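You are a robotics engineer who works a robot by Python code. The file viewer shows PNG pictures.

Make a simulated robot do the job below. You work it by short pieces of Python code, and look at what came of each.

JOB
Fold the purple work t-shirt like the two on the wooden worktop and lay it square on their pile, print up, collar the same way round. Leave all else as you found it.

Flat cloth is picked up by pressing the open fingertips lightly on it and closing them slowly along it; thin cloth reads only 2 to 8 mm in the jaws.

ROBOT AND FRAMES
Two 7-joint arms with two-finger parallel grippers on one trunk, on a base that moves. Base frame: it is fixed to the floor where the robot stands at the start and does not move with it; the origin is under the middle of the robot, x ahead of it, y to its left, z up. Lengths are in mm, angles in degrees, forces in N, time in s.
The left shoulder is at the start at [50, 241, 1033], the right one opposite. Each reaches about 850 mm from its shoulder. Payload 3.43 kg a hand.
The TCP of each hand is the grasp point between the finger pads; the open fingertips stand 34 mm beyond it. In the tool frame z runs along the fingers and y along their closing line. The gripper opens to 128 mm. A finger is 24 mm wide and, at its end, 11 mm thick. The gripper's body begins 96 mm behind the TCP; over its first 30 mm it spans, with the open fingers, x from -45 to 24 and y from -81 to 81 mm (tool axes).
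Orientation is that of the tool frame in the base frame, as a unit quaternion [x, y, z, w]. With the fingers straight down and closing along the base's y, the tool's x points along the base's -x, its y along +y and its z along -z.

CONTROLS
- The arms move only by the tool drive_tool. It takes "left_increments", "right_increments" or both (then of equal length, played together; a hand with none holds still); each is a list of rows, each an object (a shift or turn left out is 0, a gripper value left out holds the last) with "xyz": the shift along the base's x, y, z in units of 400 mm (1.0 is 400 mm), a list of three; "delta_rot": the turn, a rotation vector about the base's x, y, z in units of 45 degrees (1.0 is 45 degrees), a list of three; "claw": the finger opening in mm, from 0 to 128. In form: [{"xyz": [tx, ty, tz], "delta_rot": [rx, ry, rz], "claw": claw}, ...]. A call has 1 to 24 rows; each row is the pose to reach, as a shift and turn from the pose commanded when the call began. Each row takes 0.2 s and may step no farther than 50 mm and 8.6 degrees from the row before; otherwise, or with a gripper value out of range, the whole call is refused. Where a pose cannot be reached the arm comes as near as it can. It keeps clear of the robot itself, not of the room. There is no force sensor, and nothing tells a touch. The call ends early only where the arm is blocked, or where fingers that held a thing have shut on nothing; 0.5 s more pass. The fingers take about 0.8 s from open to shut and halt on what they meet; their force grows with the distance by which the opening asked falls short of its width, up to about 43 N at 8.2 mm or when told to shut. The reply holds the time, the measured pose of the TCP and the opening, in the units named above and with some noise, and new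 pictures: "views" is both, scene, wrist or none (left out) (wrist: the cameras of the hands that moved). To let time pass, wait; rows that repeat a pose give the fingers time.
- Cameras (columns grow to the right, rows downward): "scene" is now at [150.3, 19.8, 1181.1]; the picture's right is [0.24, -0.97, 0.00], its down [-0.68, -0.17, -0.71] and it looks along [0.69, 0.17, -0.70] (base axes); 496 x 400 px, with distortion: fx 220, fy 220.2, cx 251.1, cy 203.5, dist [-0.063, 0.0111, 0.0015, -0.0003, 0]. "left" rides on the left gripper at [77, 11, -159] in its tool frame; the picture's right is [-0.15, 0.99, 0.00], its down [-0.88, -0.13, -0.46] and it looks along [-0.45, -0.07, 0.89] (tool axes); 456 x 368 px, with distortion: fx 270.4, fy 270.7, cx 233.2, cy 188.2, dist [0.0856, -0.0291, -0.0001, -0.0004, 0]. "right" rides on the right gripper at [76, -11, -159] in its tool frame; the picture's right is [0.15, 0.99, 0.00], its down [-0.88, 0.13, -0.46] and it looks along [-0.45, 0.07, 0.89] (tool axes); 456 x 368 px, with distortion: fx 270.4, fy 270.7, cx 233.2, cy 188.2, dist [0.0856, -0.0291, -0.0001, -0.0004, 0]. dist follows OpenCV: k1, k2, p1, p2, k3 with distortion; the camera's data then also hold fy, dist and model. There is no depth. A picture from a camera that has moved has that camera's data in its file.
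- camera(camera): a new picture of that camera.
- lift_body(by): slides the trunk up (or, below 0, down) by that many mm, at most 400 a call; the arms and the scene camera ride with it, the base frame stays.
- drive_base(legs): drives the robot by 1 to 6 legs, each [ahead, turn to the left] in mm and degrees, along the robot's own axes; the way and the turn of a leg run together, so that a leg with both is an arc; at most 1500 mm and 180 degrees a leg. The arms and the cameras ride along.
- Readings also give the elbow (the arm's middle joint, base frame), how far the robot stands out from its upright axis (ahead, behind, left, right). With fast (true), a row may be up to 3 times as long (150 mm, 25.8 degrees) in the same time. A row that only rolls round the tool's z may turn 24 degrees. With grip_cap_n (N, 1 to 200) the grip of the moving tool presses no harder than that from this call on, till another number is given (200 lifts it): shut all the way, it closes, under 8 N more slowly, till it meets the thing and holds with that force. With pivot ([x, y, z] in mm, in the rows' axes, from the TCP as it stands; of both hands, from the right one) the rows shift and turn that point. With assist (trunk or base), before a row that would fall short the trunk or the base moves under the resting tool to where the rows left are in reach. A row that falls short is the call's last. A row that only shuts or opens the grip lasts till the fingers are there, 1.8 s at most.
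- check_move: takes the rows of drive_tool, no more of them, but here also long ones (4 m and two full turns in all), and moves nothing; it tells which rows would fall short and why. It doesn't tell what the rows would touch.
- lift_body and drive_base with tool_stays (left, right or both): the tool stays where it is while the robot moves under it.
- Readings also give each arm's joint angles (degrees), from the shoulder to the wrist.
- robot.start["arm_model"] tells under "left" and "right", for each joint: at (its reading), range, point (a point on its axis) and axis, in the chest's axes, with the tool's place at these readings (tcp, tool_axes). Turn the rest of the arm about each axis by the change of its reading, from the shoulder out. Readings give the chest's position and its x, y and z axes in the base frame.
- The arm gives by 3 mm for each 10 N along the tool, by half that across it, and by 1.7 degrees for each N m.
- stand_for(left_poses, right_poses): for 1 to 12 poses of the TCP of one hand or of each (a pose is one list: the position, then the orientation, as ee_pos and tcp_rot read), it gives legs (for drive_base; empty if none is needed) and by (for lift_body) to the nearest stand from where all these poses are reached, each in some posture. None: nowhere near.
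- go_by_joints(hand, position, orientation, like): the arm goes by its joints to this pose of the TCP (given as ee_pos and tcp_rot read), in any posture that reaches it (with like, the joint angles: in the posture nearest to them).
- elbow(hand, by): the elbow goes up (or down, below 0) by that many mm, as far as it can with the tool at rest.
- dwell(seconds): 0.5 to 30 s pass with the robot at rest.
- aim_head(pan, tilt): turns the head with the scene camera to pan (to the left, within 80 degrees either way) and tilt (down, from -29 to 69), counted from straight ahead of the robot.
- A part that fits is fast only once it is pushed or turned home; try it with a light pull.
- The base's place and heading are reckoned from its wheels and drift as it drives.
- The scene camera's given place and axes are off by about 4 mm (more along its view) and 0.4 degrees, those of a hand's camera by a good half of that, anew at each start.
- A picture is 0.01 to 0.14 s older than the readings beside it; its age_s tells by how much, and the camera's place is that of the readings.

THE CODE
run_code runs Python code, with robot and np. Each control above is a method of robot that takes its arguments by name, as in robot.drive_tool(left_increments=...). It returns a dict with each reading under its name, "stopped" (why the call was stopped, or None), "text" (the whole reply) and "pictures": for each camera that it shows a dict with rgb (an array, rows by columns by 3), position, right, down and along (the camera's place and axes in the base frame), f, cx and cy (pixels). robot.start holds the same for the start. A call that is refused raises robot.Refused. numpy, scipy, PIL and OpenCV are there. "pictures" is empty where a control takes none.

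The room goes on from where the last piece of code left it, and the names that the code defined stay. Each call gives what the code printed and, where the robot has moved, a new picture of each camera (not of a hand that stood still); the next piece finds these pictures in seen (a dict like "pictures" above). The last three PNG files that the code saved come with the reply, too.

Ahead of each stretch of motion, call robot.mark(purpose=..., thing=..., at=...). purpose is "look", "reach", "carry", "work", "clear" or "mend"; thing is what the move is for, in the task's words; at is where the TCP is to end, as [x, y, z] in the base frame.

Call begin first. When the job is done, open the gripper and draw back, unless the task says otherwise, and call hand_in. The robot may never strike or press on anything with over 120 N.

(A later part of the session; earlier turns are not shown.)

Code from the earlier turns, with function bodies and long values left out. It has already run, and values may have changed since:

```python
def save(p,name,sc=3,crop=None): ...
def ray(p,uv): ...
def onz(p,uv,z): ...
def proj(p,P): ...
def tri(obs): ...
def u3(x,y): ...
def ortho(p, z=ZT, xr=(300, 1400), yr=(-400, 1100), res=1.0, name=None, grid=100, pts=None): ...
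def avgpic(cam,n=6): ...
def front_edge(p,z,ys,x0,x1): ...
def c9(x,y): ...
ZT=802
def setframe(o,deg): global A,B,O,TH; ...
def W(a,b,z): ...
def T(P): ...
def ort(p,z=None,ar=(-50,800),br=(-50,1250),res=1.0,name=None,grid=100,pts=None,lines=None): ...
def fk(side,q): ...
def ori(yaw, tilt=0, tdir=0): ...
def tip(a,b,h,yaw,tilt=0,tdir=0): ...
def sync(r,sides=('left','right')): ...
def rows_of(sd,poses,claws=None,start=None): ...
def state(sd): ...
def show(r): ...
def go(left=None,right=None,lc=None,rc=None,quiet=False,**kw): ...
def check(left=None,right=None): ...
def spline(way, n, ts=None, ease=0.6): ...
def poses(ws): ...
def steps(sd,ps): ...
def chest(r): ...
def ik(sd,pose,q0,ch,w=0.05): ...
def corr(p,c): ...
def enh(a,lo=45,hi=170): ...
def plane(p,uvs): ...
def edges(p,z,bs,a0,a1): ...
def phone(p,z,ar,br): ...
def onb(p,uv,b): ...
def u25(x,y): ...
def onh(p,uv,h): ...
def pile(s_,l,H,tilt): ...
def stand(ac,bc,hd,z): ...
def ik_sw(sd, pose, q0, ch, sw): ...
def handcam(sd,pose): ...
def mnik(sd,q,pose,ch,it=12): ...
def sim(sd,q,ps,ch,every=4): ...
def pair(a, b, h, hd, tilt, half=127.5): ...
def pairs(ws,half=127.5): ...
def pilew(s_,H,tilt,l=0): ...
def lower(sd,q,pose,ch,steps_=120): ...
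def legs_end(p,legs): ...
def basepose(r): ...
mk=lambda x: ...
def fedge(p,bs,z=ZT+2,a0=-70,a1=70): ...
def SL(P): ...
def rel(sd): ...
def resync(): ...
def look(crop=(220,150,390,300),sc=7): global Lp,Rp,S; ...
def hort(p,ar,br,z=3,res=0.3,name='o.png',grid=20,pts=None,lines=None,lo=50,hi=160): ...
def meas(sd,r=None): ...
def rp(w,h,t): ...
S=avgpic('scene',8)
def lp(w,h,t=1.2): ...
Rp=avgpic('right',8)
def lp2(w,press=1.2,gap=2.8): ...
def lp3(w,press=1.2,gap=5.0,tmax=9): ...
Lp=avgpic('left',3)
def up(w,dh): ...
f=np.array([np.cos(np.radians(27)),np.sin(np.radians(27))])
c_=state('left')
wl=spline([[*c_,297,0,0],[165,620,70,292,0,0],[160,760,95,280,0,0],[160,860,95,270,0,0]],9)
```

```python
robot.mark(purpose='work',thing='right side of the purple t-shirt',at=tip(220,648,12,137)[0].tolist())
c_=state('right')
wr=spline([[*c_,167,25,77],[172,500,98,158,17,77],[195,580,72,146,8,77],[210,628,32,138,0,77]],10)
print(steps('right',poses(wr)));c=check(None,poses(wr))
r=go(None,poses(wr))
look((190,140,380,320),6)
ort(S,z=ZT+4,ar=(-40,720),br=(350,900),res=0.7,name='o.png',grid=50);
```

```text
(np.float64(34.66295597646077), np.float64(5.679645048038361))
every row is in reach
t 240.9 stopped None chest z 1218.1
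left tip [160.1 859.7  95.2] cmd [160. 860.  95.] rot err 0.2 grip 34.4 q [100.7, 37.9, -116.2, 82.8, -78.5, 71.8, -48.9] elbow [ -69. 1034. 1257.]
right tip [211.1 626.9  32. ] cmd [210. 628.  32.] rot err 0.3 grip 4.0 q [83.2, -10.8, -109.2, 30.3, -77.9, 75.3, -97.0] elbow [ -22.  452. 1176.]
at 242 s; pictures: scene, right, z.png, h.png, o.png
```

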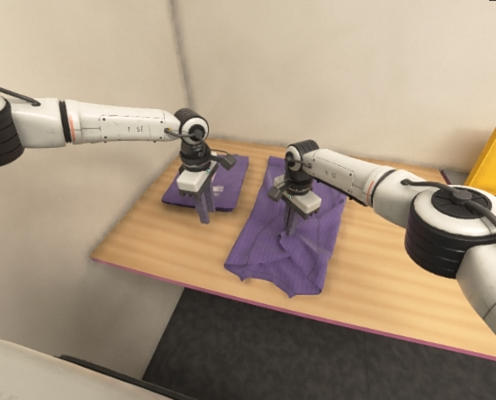

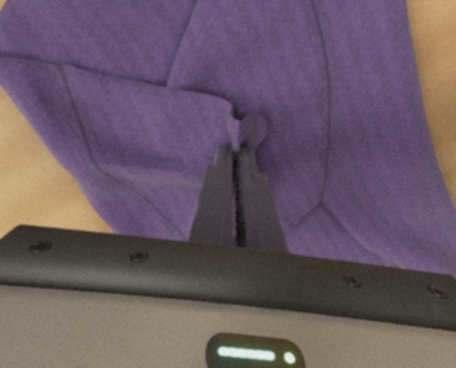

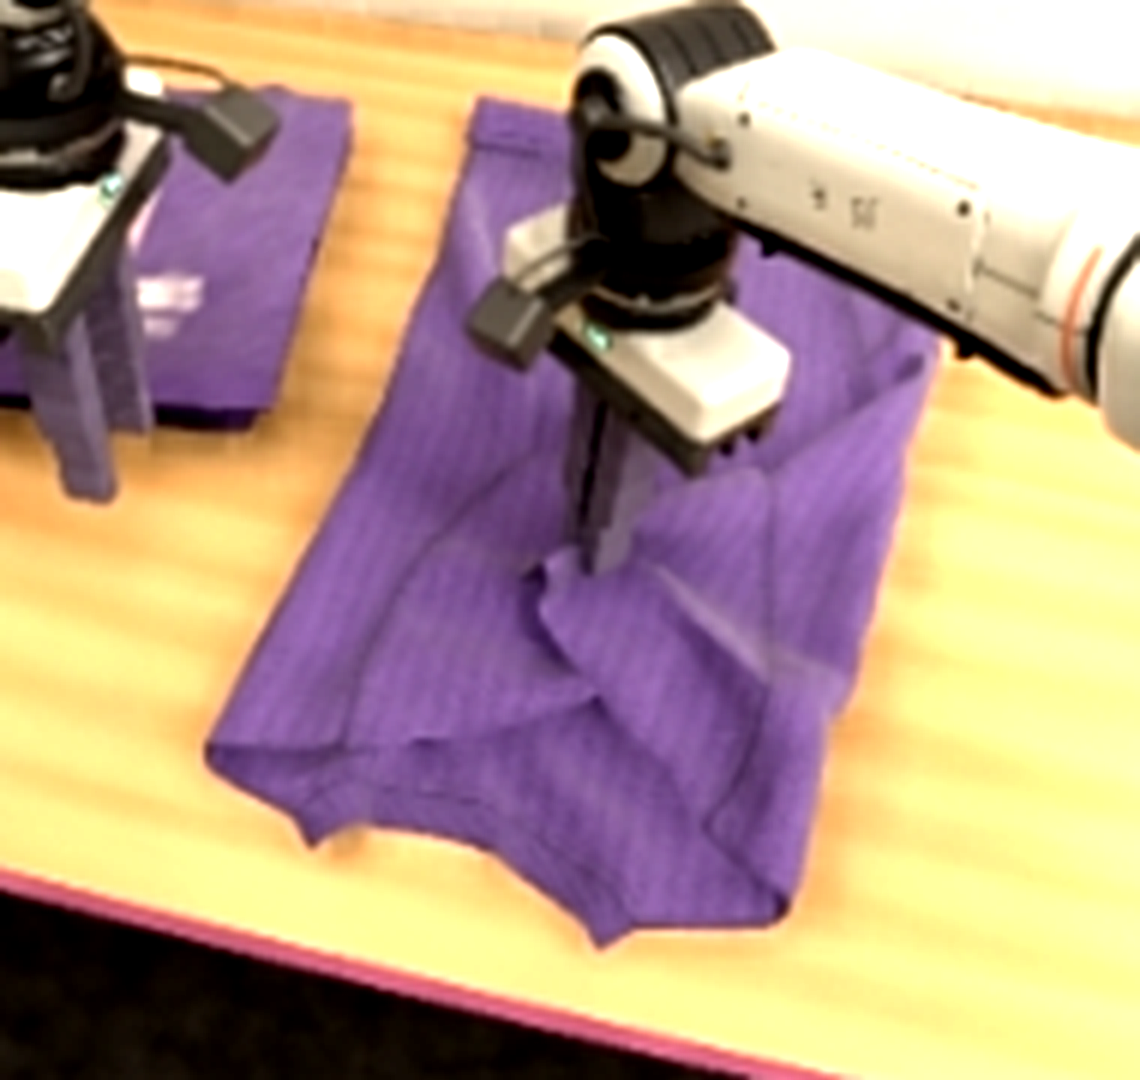

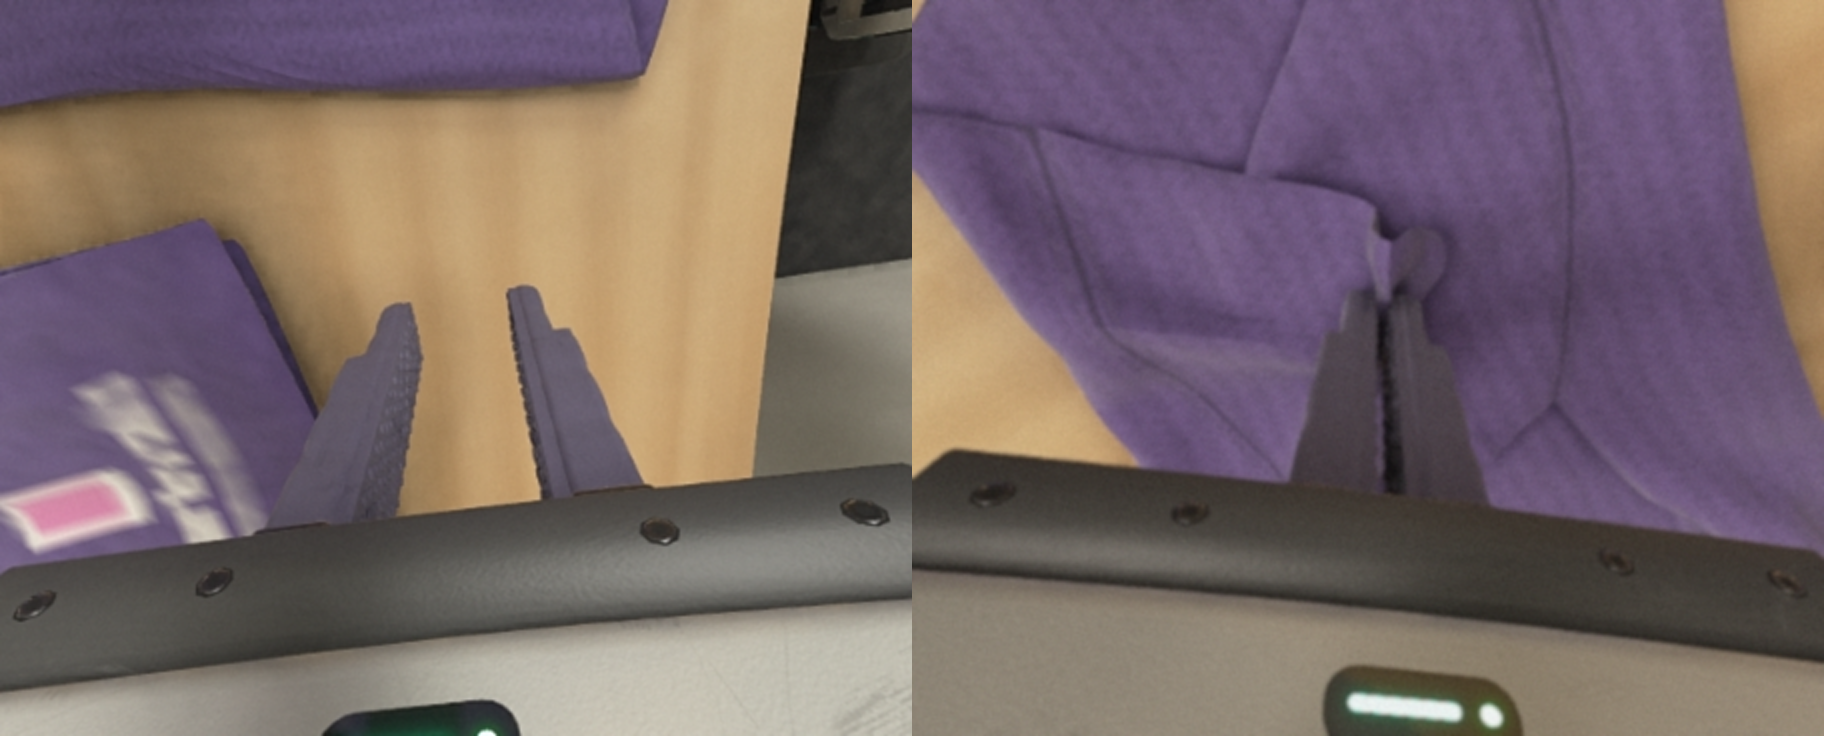

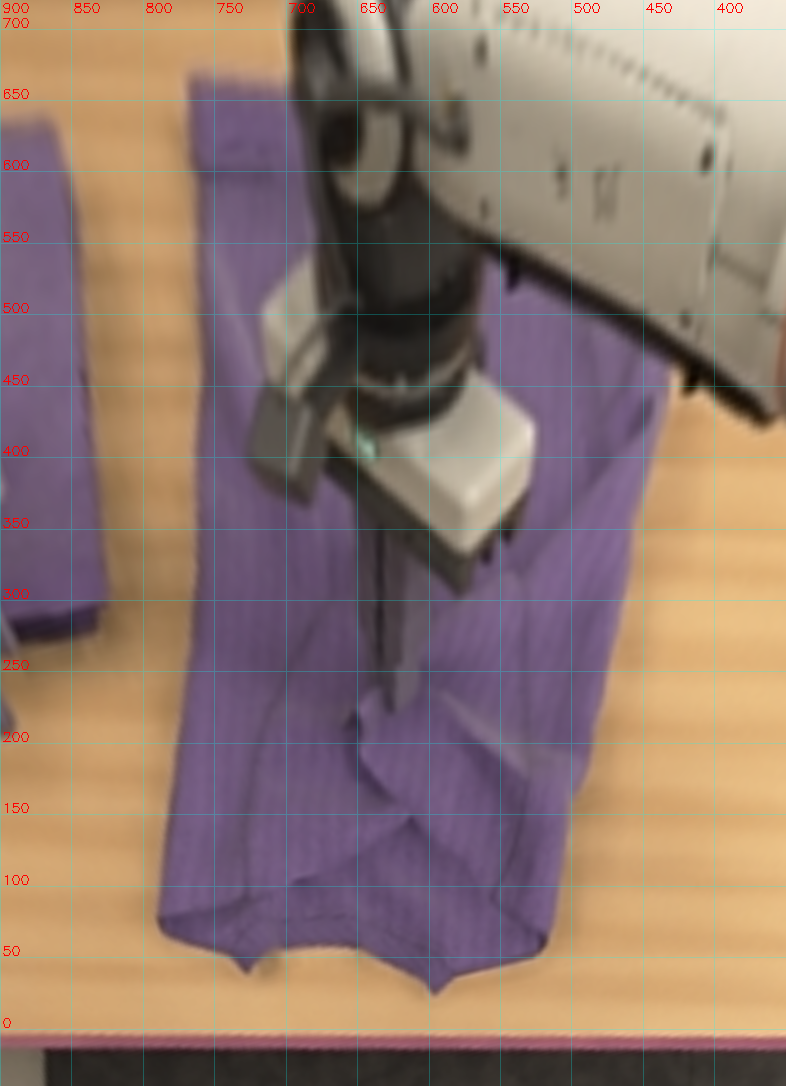

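```python
r=go(None,poses([[208,638,29,139,0,77],[204,652,24,141,0,77],[201,662,20,143,0,77],[200,665,18,143,0,77]]))
look((190,140,380,320),6)
ort(S,z=ZT+4,ar=(-40,720),br=(350,900),res=0.7,name='o.png',grid=50);
```

```text
t 242.9 stopped None chest z 1218.1
left tip [160.1 859.8  95.2] cmd [160. 860.  95.] rot err 0.2 grip 34.4 q [100.7, 37.9, -116.2, 82.8, -78.5, 71.8, -48.9] elbow [ -69. 1034. 1257.]
right tip [203.9 653.6  22.8] cmd [200. 665.  18.] rot err 1.5 grip 4.0 q [80.6, -17.5, -109.0, 21.1, -78.0, 76.0, -102.9] elbow [ -35.  486. 1164.]
at 243 s; pictures: scene, right, z.png, h.png, o.png
```

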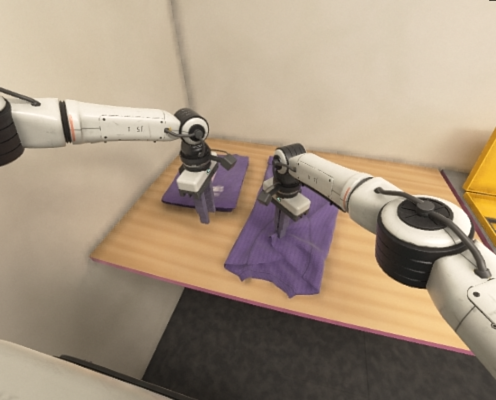

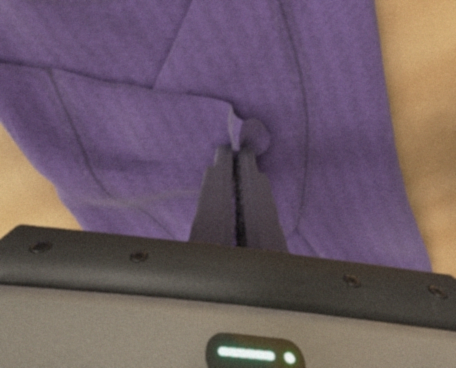

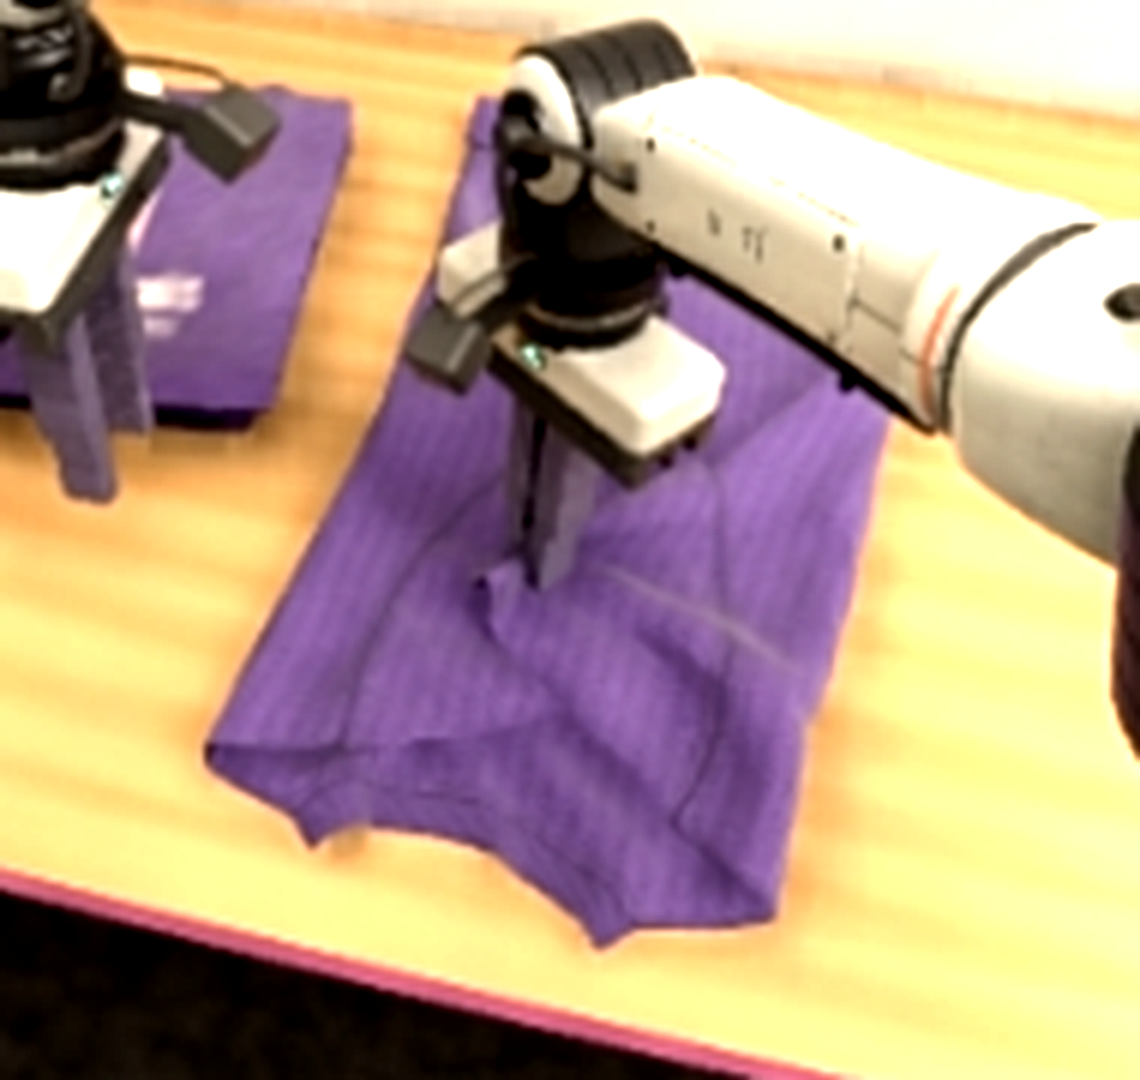

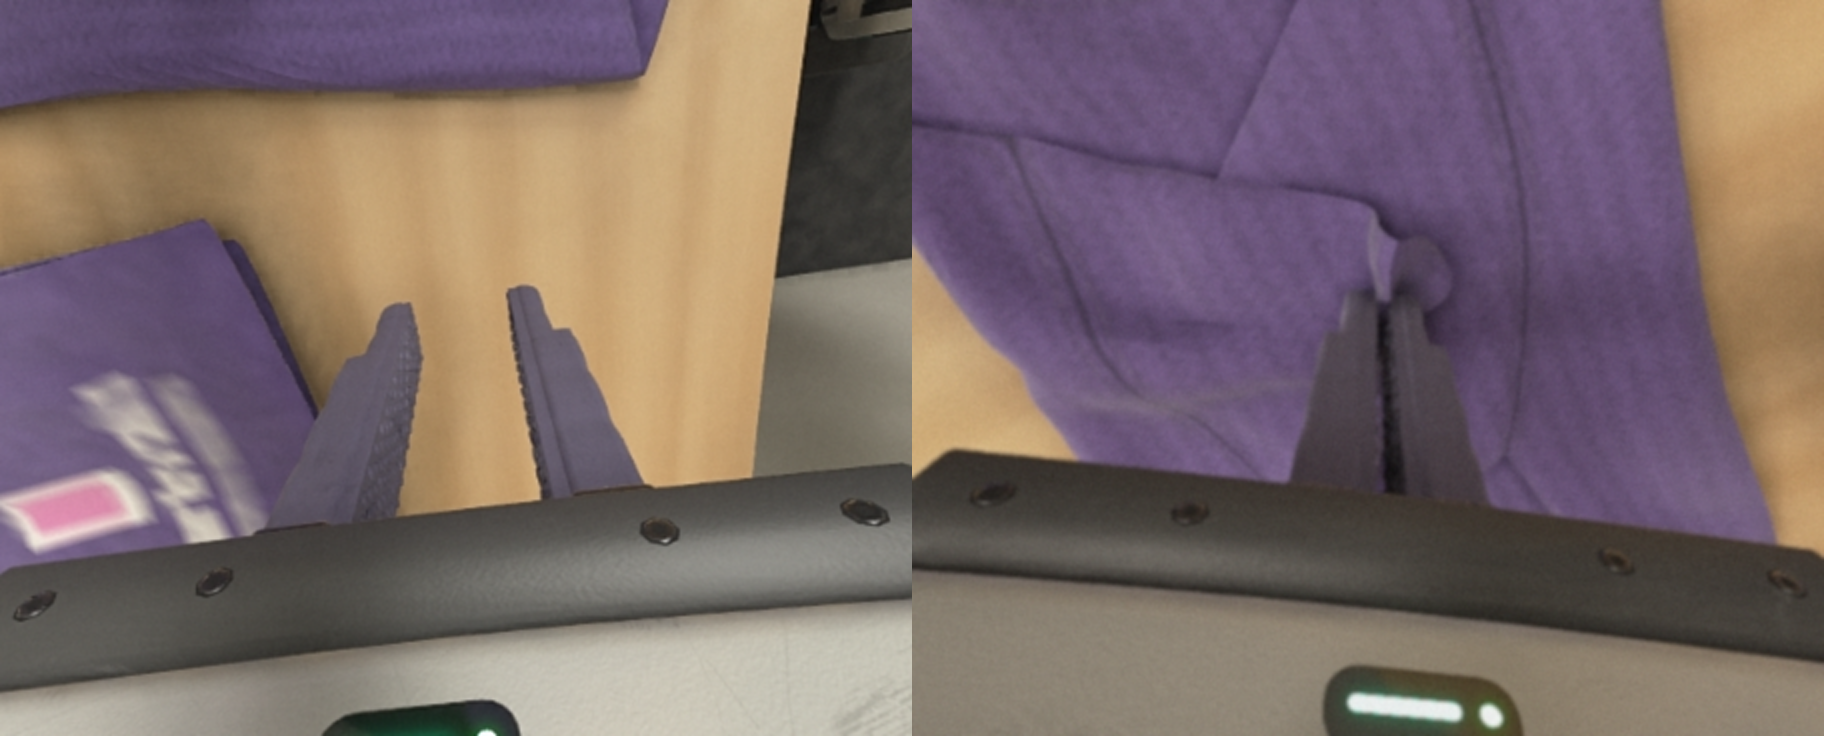

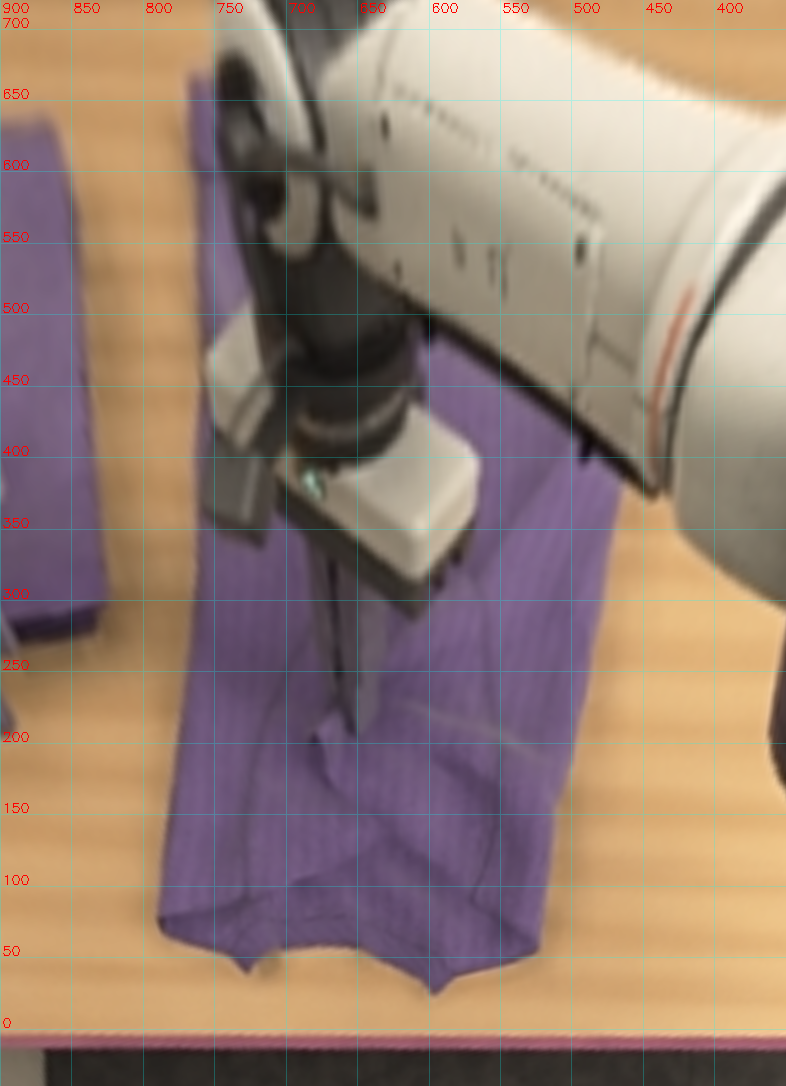

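```python
print(r['text'])
```

```text
time_s: 242.9
left_ee_pos: [565.7, 584.7, 931.2]
left_tcp_rot: [0.748, -0.664, 0.001, 0.001]
left_grip_width: 34.4
left_joint angles: [100.7, 37.9, -116.2, 82.8, -78.5, 71.8, -48.9]
left_elbow: [318.0, 731.0, 1257.0]
right_ee_pos: [633.3, 384.9, 858.8]
right_tcp_rot: [0.274, 0.962, -0.001, -0.001]
right_grip_width: 4.0
right_joint angles: [80.6, -17.5, -109.0, 21.1, -78.0, 76.0, -102.9]
right_elbow: [415.0, 191.0, 1164.0]
right hand out of reach, approached as far as the arm can: row 3 (row 3: the arm would meet the robot's body; short by 8.0 mm and 2.0 degrees)
right joints allow a turn about the tool's z of: [0.0, -70.0]
trunk travel left (down, up): [-390.0, 11.0]
robot x, y, heading: [71.2, 279.5, 6.8]
stands out: [630.0, 280.0, 490.0, 300.0]
chest position: [67.0, 280.4, 1218.1]
chest axes: [[0.993, 0.1183, 0.0], [-0.1183, 0.993, 0.0001], [0.0, -0.0001, 1.0]]
head pan, tilt: [13.8, 44.5]
at 243 s; pictures: none, as the robot has not moved
```

```python
sync(r,('right',))
PR=poses([[203,659,21,142,5,62],[200,667,18.5,143,10,62],[198,673,17,143,13,62]])
c=check(None,PR)
r=go(None,PR)
look((190,140,380,320),6)
ort(S,z=ZT+4,ar=(-40,720),br=(350,900),res=0.7,name='o.png',grid=50);
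```

```text
every row is in reach
t 244.1 stopped None chest z 1218.1
left tip [160.  859.8  95.3] cmd [160. 860.  95.] rot err 0.2 grip 34.4 q [100.7, 37.9, -116.2, 82.8, -78.5, 71.8, -48.9] elbow [ -69. 1034. 1257.]
right tip [197.8 673.9  17.5] cmd [198. 673.  17.] rot err 0.3 grip 4.0 q [83.5, -1.0, -108.7, 53.3, -82.2, 58.2, -89.2] elbow [ -13.  400. 1177.]
at 245 s; pictures: scene, right, z.png, h.png, o.png
```

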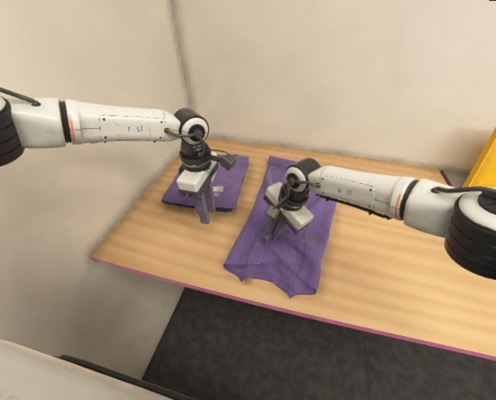

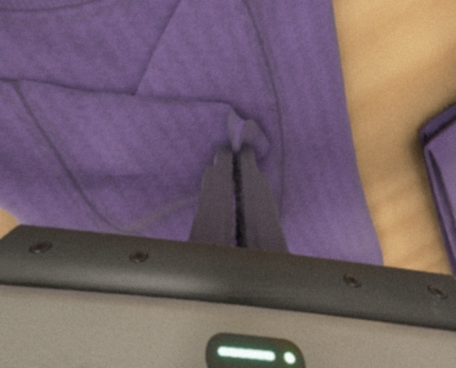

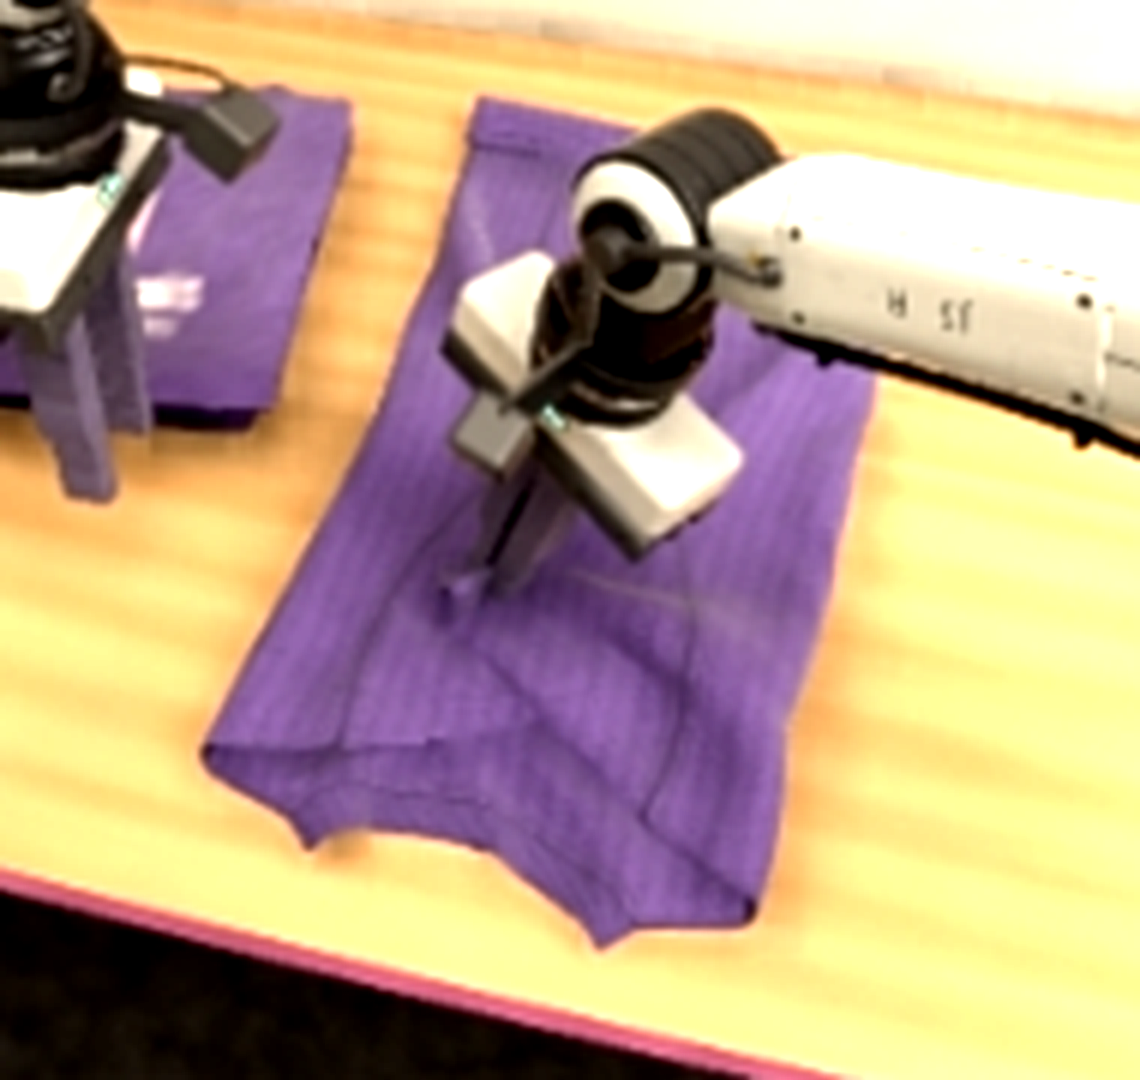

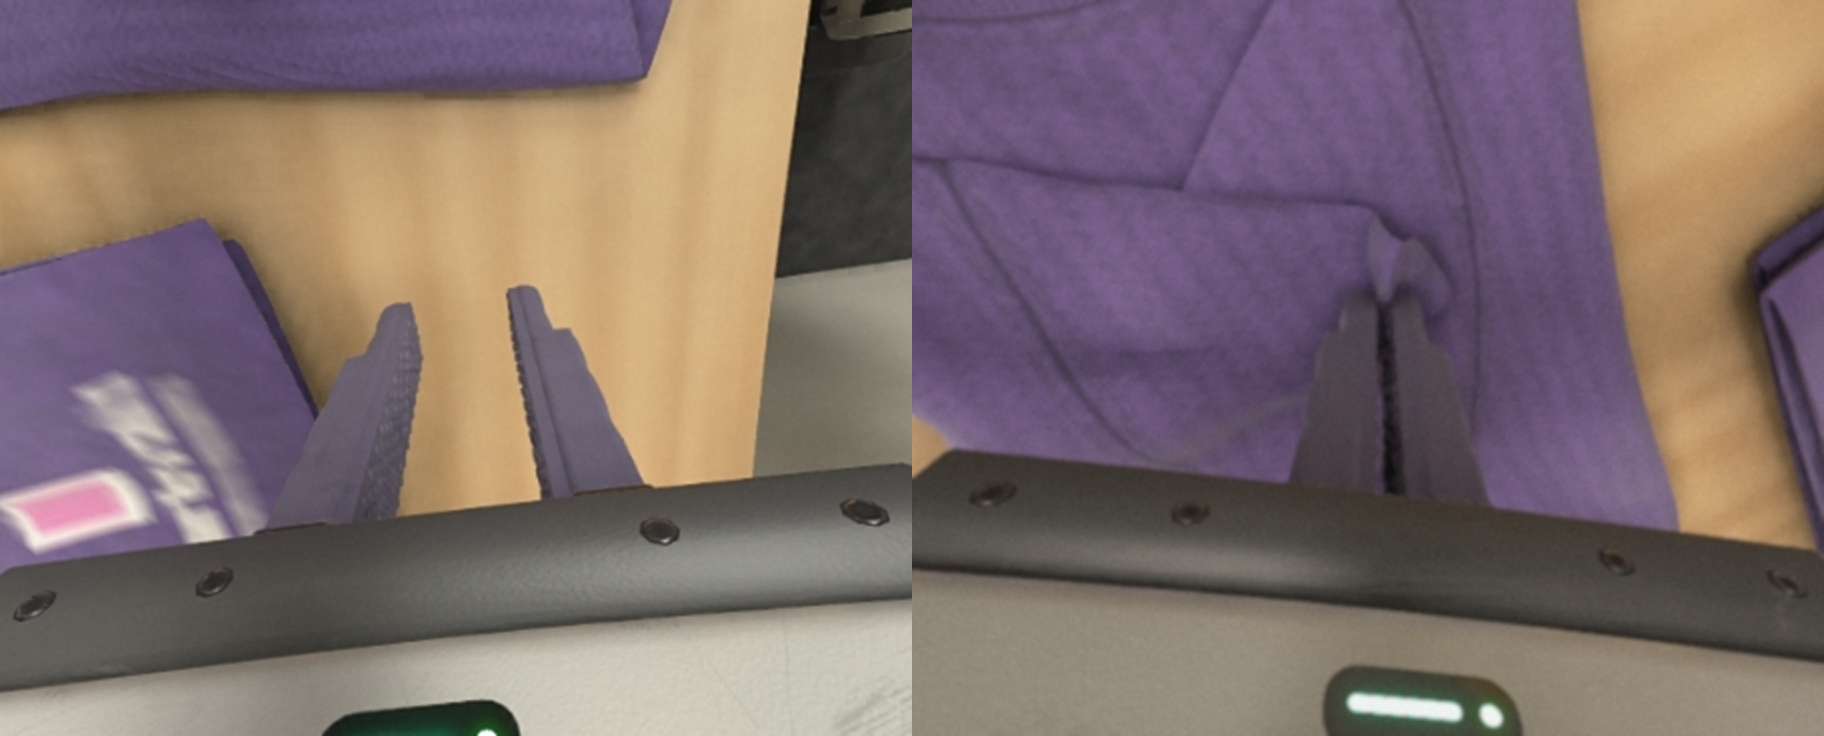

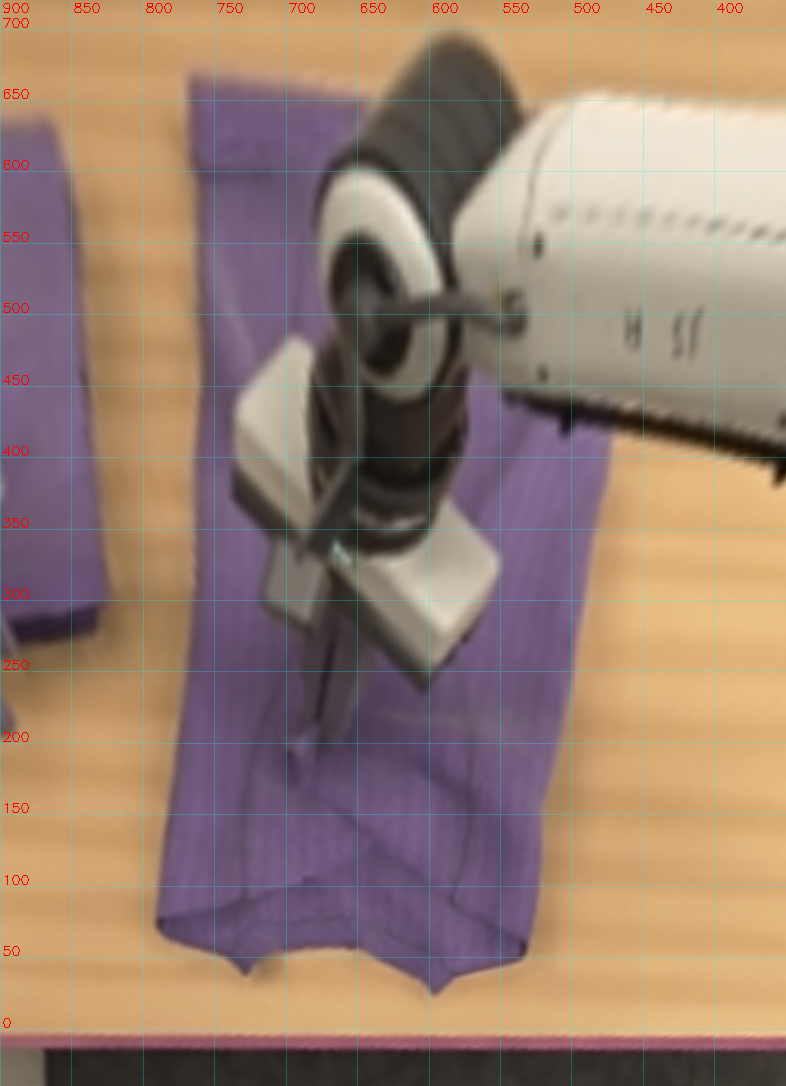

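```python
f=np.array([np.cos(np.radians(53)),np.sin(np.radians(53))])
robot.mark(purpose='clear',thing='right sleeve of the purple t-shirt',at=tip(205,685,30,143)[0].tolist())
PR=poses([[198+f[0]*k,673+f[1]*k,h,143,t,62] for k,h,t in [(0,13.5,11),(1,12,9),(5,12.5,8),(11,13,8),(17,14.5,9),(20,18,10),(19,32,11)]])
c=check(None,PR)
r=go(None,PR,None,[0,14,26,38,40,40,40],quiet=True)
robot.mark(purpose='reach',thing='shoulders of the purple t-shirt',at=tip(101,553,0,180)[0].tolist())
cl=state('left');cr=state('right')
wl=spline([[*cl,270,0,0],[135,815,80,222,0,0],[116,765,40,180,0,0]],12,ease=.1)
wr=spline([[*cr,143,11,62],[160,620,62,160,6,62],[101,553,40,180,0,62]],12,ease=.5)
PL,PR=poses(wl),poses(wr);print(steps('left',PL),steps('right',PR))
c=check(PL,PR)
if 'fall short' not in c['text'] and max(steps('left',PL)[1],steps('right',PR)[1])<8.6:
    r=go(PL,PR,[34]*4+[14]*8,[40]*4+[14]*8)
look((190,140,380,320),6)
ort(S,z=ZT+4,ar=(-40,720),br=(350,900),res=0.7,name='o.png',grid=50);
```

```text
every row is in reach
(np.float64(12.684023330081748), np.float64(7.914685702961366)) (np.float64(17.839375565056255), np.float64(4.12915828606944))
every row is in reach
t 249.5 stopped None chest z 1218.7
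left tip [116.  765.2  39.6] cmd [116. 765.  40.] rot err 0.3 grip 13.6 q [93.1, 29.5, -114.1, 90.0, -87.0, 67.4, -120.9] elbow [ -42.  995. 1226.]
right tip [101.3 553.5  40.1] cmd [101. 553.  40.] rot err 0.5 grip 14.0 q [93.8, 17.0, -115.0, 87.5, -85.1, 66.0, -111.2] elbow [ -19.  302. 1230.]
at 249 s; pictures: scene, right, left, z.png, h.png, o.png
```

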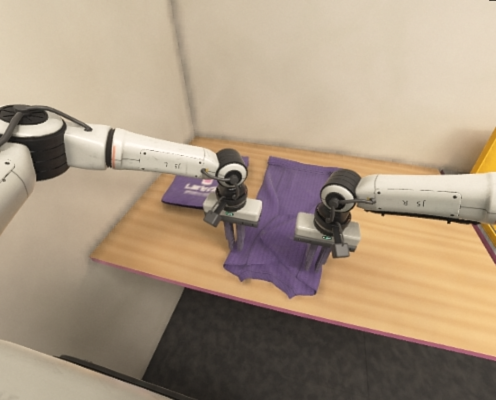

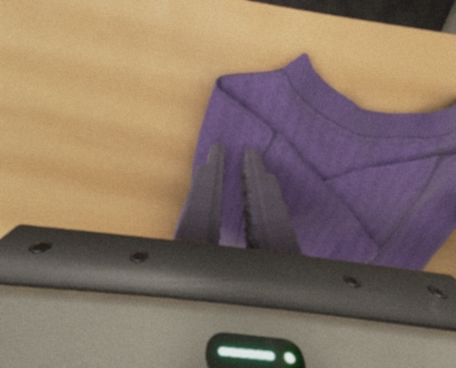

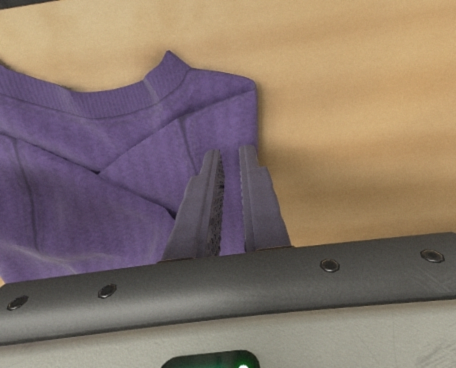

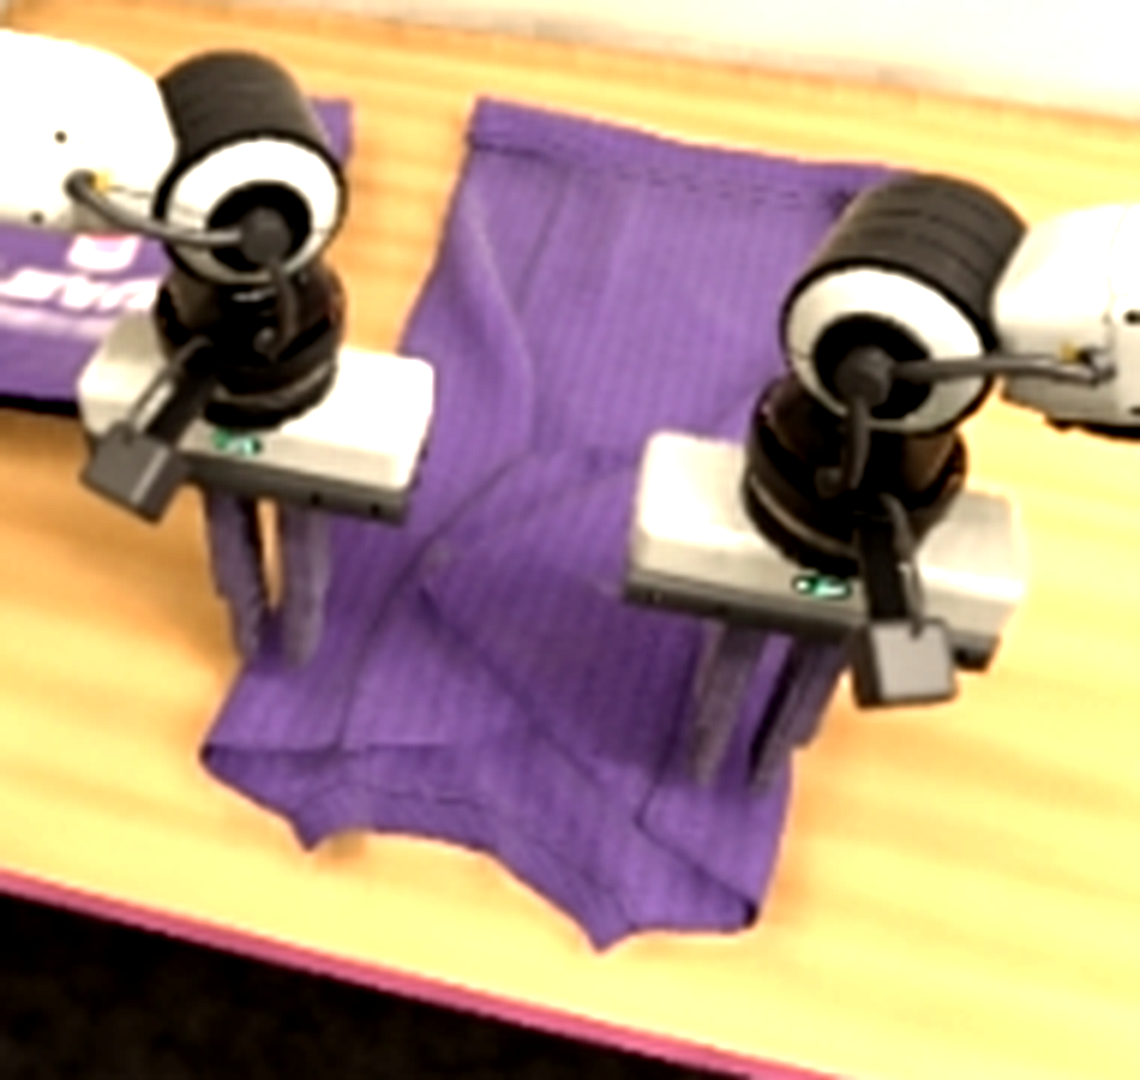

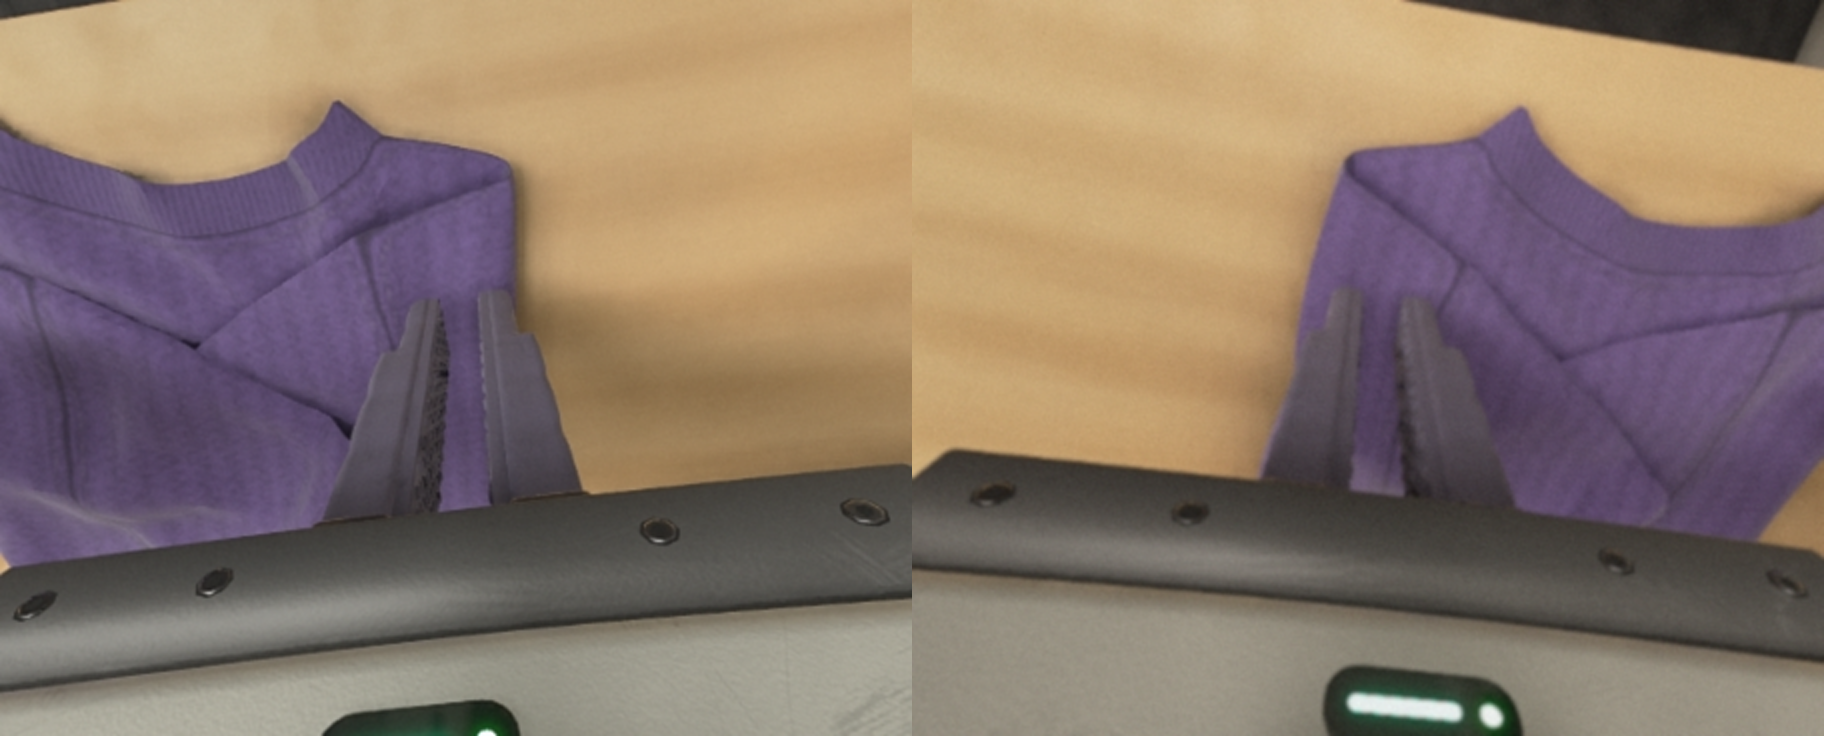

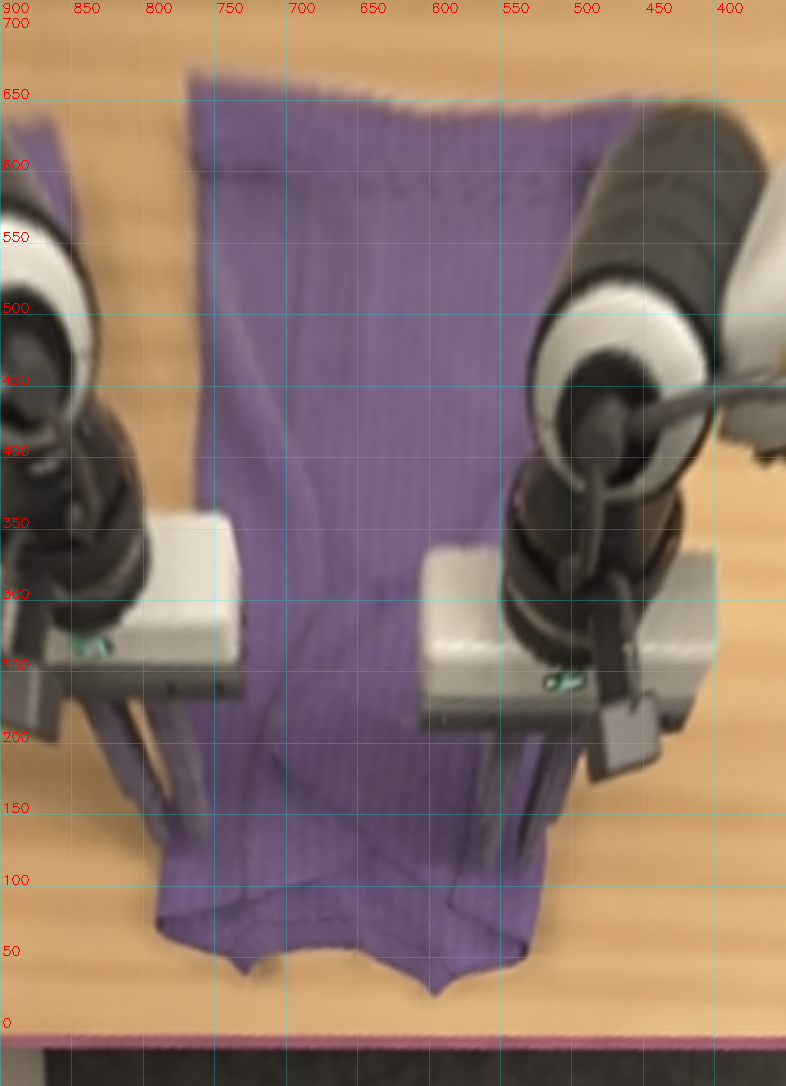

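```python
print('L corner',onh(Lp,[255,82],3),'neck',onh(Lp,[168.5,50],3),'edge',onh(Lp,[0,10],0),onh(Lp,[58,0],0),'fold',onh(Lp,[258,140],4))
print('R corner',onh(Rp,[218,78],3),'neck',onh(Rp,[305,53],3),'edge',onh(Rp,[250,1],0),onh(Rp,[455,35],0),'fold',onh(Rp,[195,150],4))
def slide(u):
    return [116-108*u,763-29*u,-1.4,180,0,0],[100-92*u,553-41*u,-0.8,180,0,0]
us=spline([[0,0,0,0,0,0],[1,0,0,0,0,0]],10,ts=[0,1],ease=.5)[:,0]
PL=poses([[116,764,24,180,0,0],[116,763,9,180,0,0],slide(0)[0]]+[slide(u)[0] for u in us])
PR=poses([[100,553,24,180,0,0],[100,553,9,180,0,0],slide(0)[1]]+[slide(u)[1] for u in us])
c=check(PL,PR)
```

```text
L corner [ 65.1 789.6   3. ] neck [ 34.3 728.3   3. ] edge [ -4.1 619.    0. ] [ -4.5 660.8   0. ] fold [111.5 787.1   4. ]
R corner [ 46.5 532.8   3. ] neck [ 20.3 595.    3. ] edge [ -4.7 548.9   0. ] [ -4.5 699.    0. ] fold [107.3 519.8   4. ]
every row is in reach
at 249 s; pictures: scene
```

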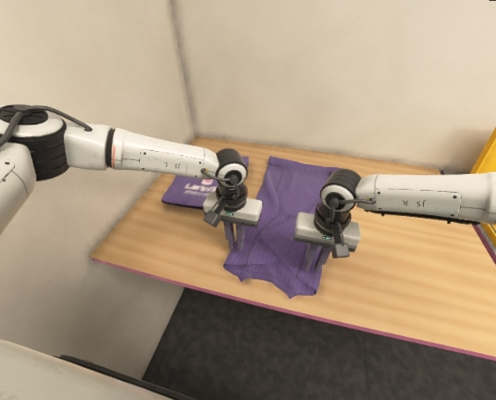

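```python
def slide(u):
    return [116-107*u,764-29*u,-1.4,180,0,0],[98-89*u,549-41*u,-0.8,180,0,0]
robot.mark(purpose='work',thing='purple t-shirt (slide its collar end over the edge)',at=tip(*slide(1)[0])[0].tolist())
us=[.04,.12,.24,.36,.46,.5]
PL=poses([[116,764,24,180,0,0],[116,764,9,180,0,0],slide(0)[0]]+[slide(u)[0] for u in us])
PR=poses([[99,551,24,180,0,0],[98,549,9,180,0,0],slide(0)[1]]+[slide(u)[1] for u in us])
r=go(PL,PR)
look((190,140,380,320),6)
```

```text
t 251.7 stopped None chest z 1219.1
left tip [ 64.9 749.2   2.2] cmd [ 62.5 749.5  -1.4] rot err 0.6 grip 13.4 q [90.8, 29.4, -118.1, 99.6, -94.7, 62.3, -108.9] elbow [ -42.  995. 1213.]
right tip [ 55.7 530.6   2.7] cmd [ 53.5 528.5  -0.8] rot err 0.7 grip 14.0 q [92.3, 21.5, -120.0, 98.4, -92.7, 60.3, -102.7] elbow [ -25.  278. 1221.]
at 252 s; pictures: scene, right, left, z.png, h.png
```

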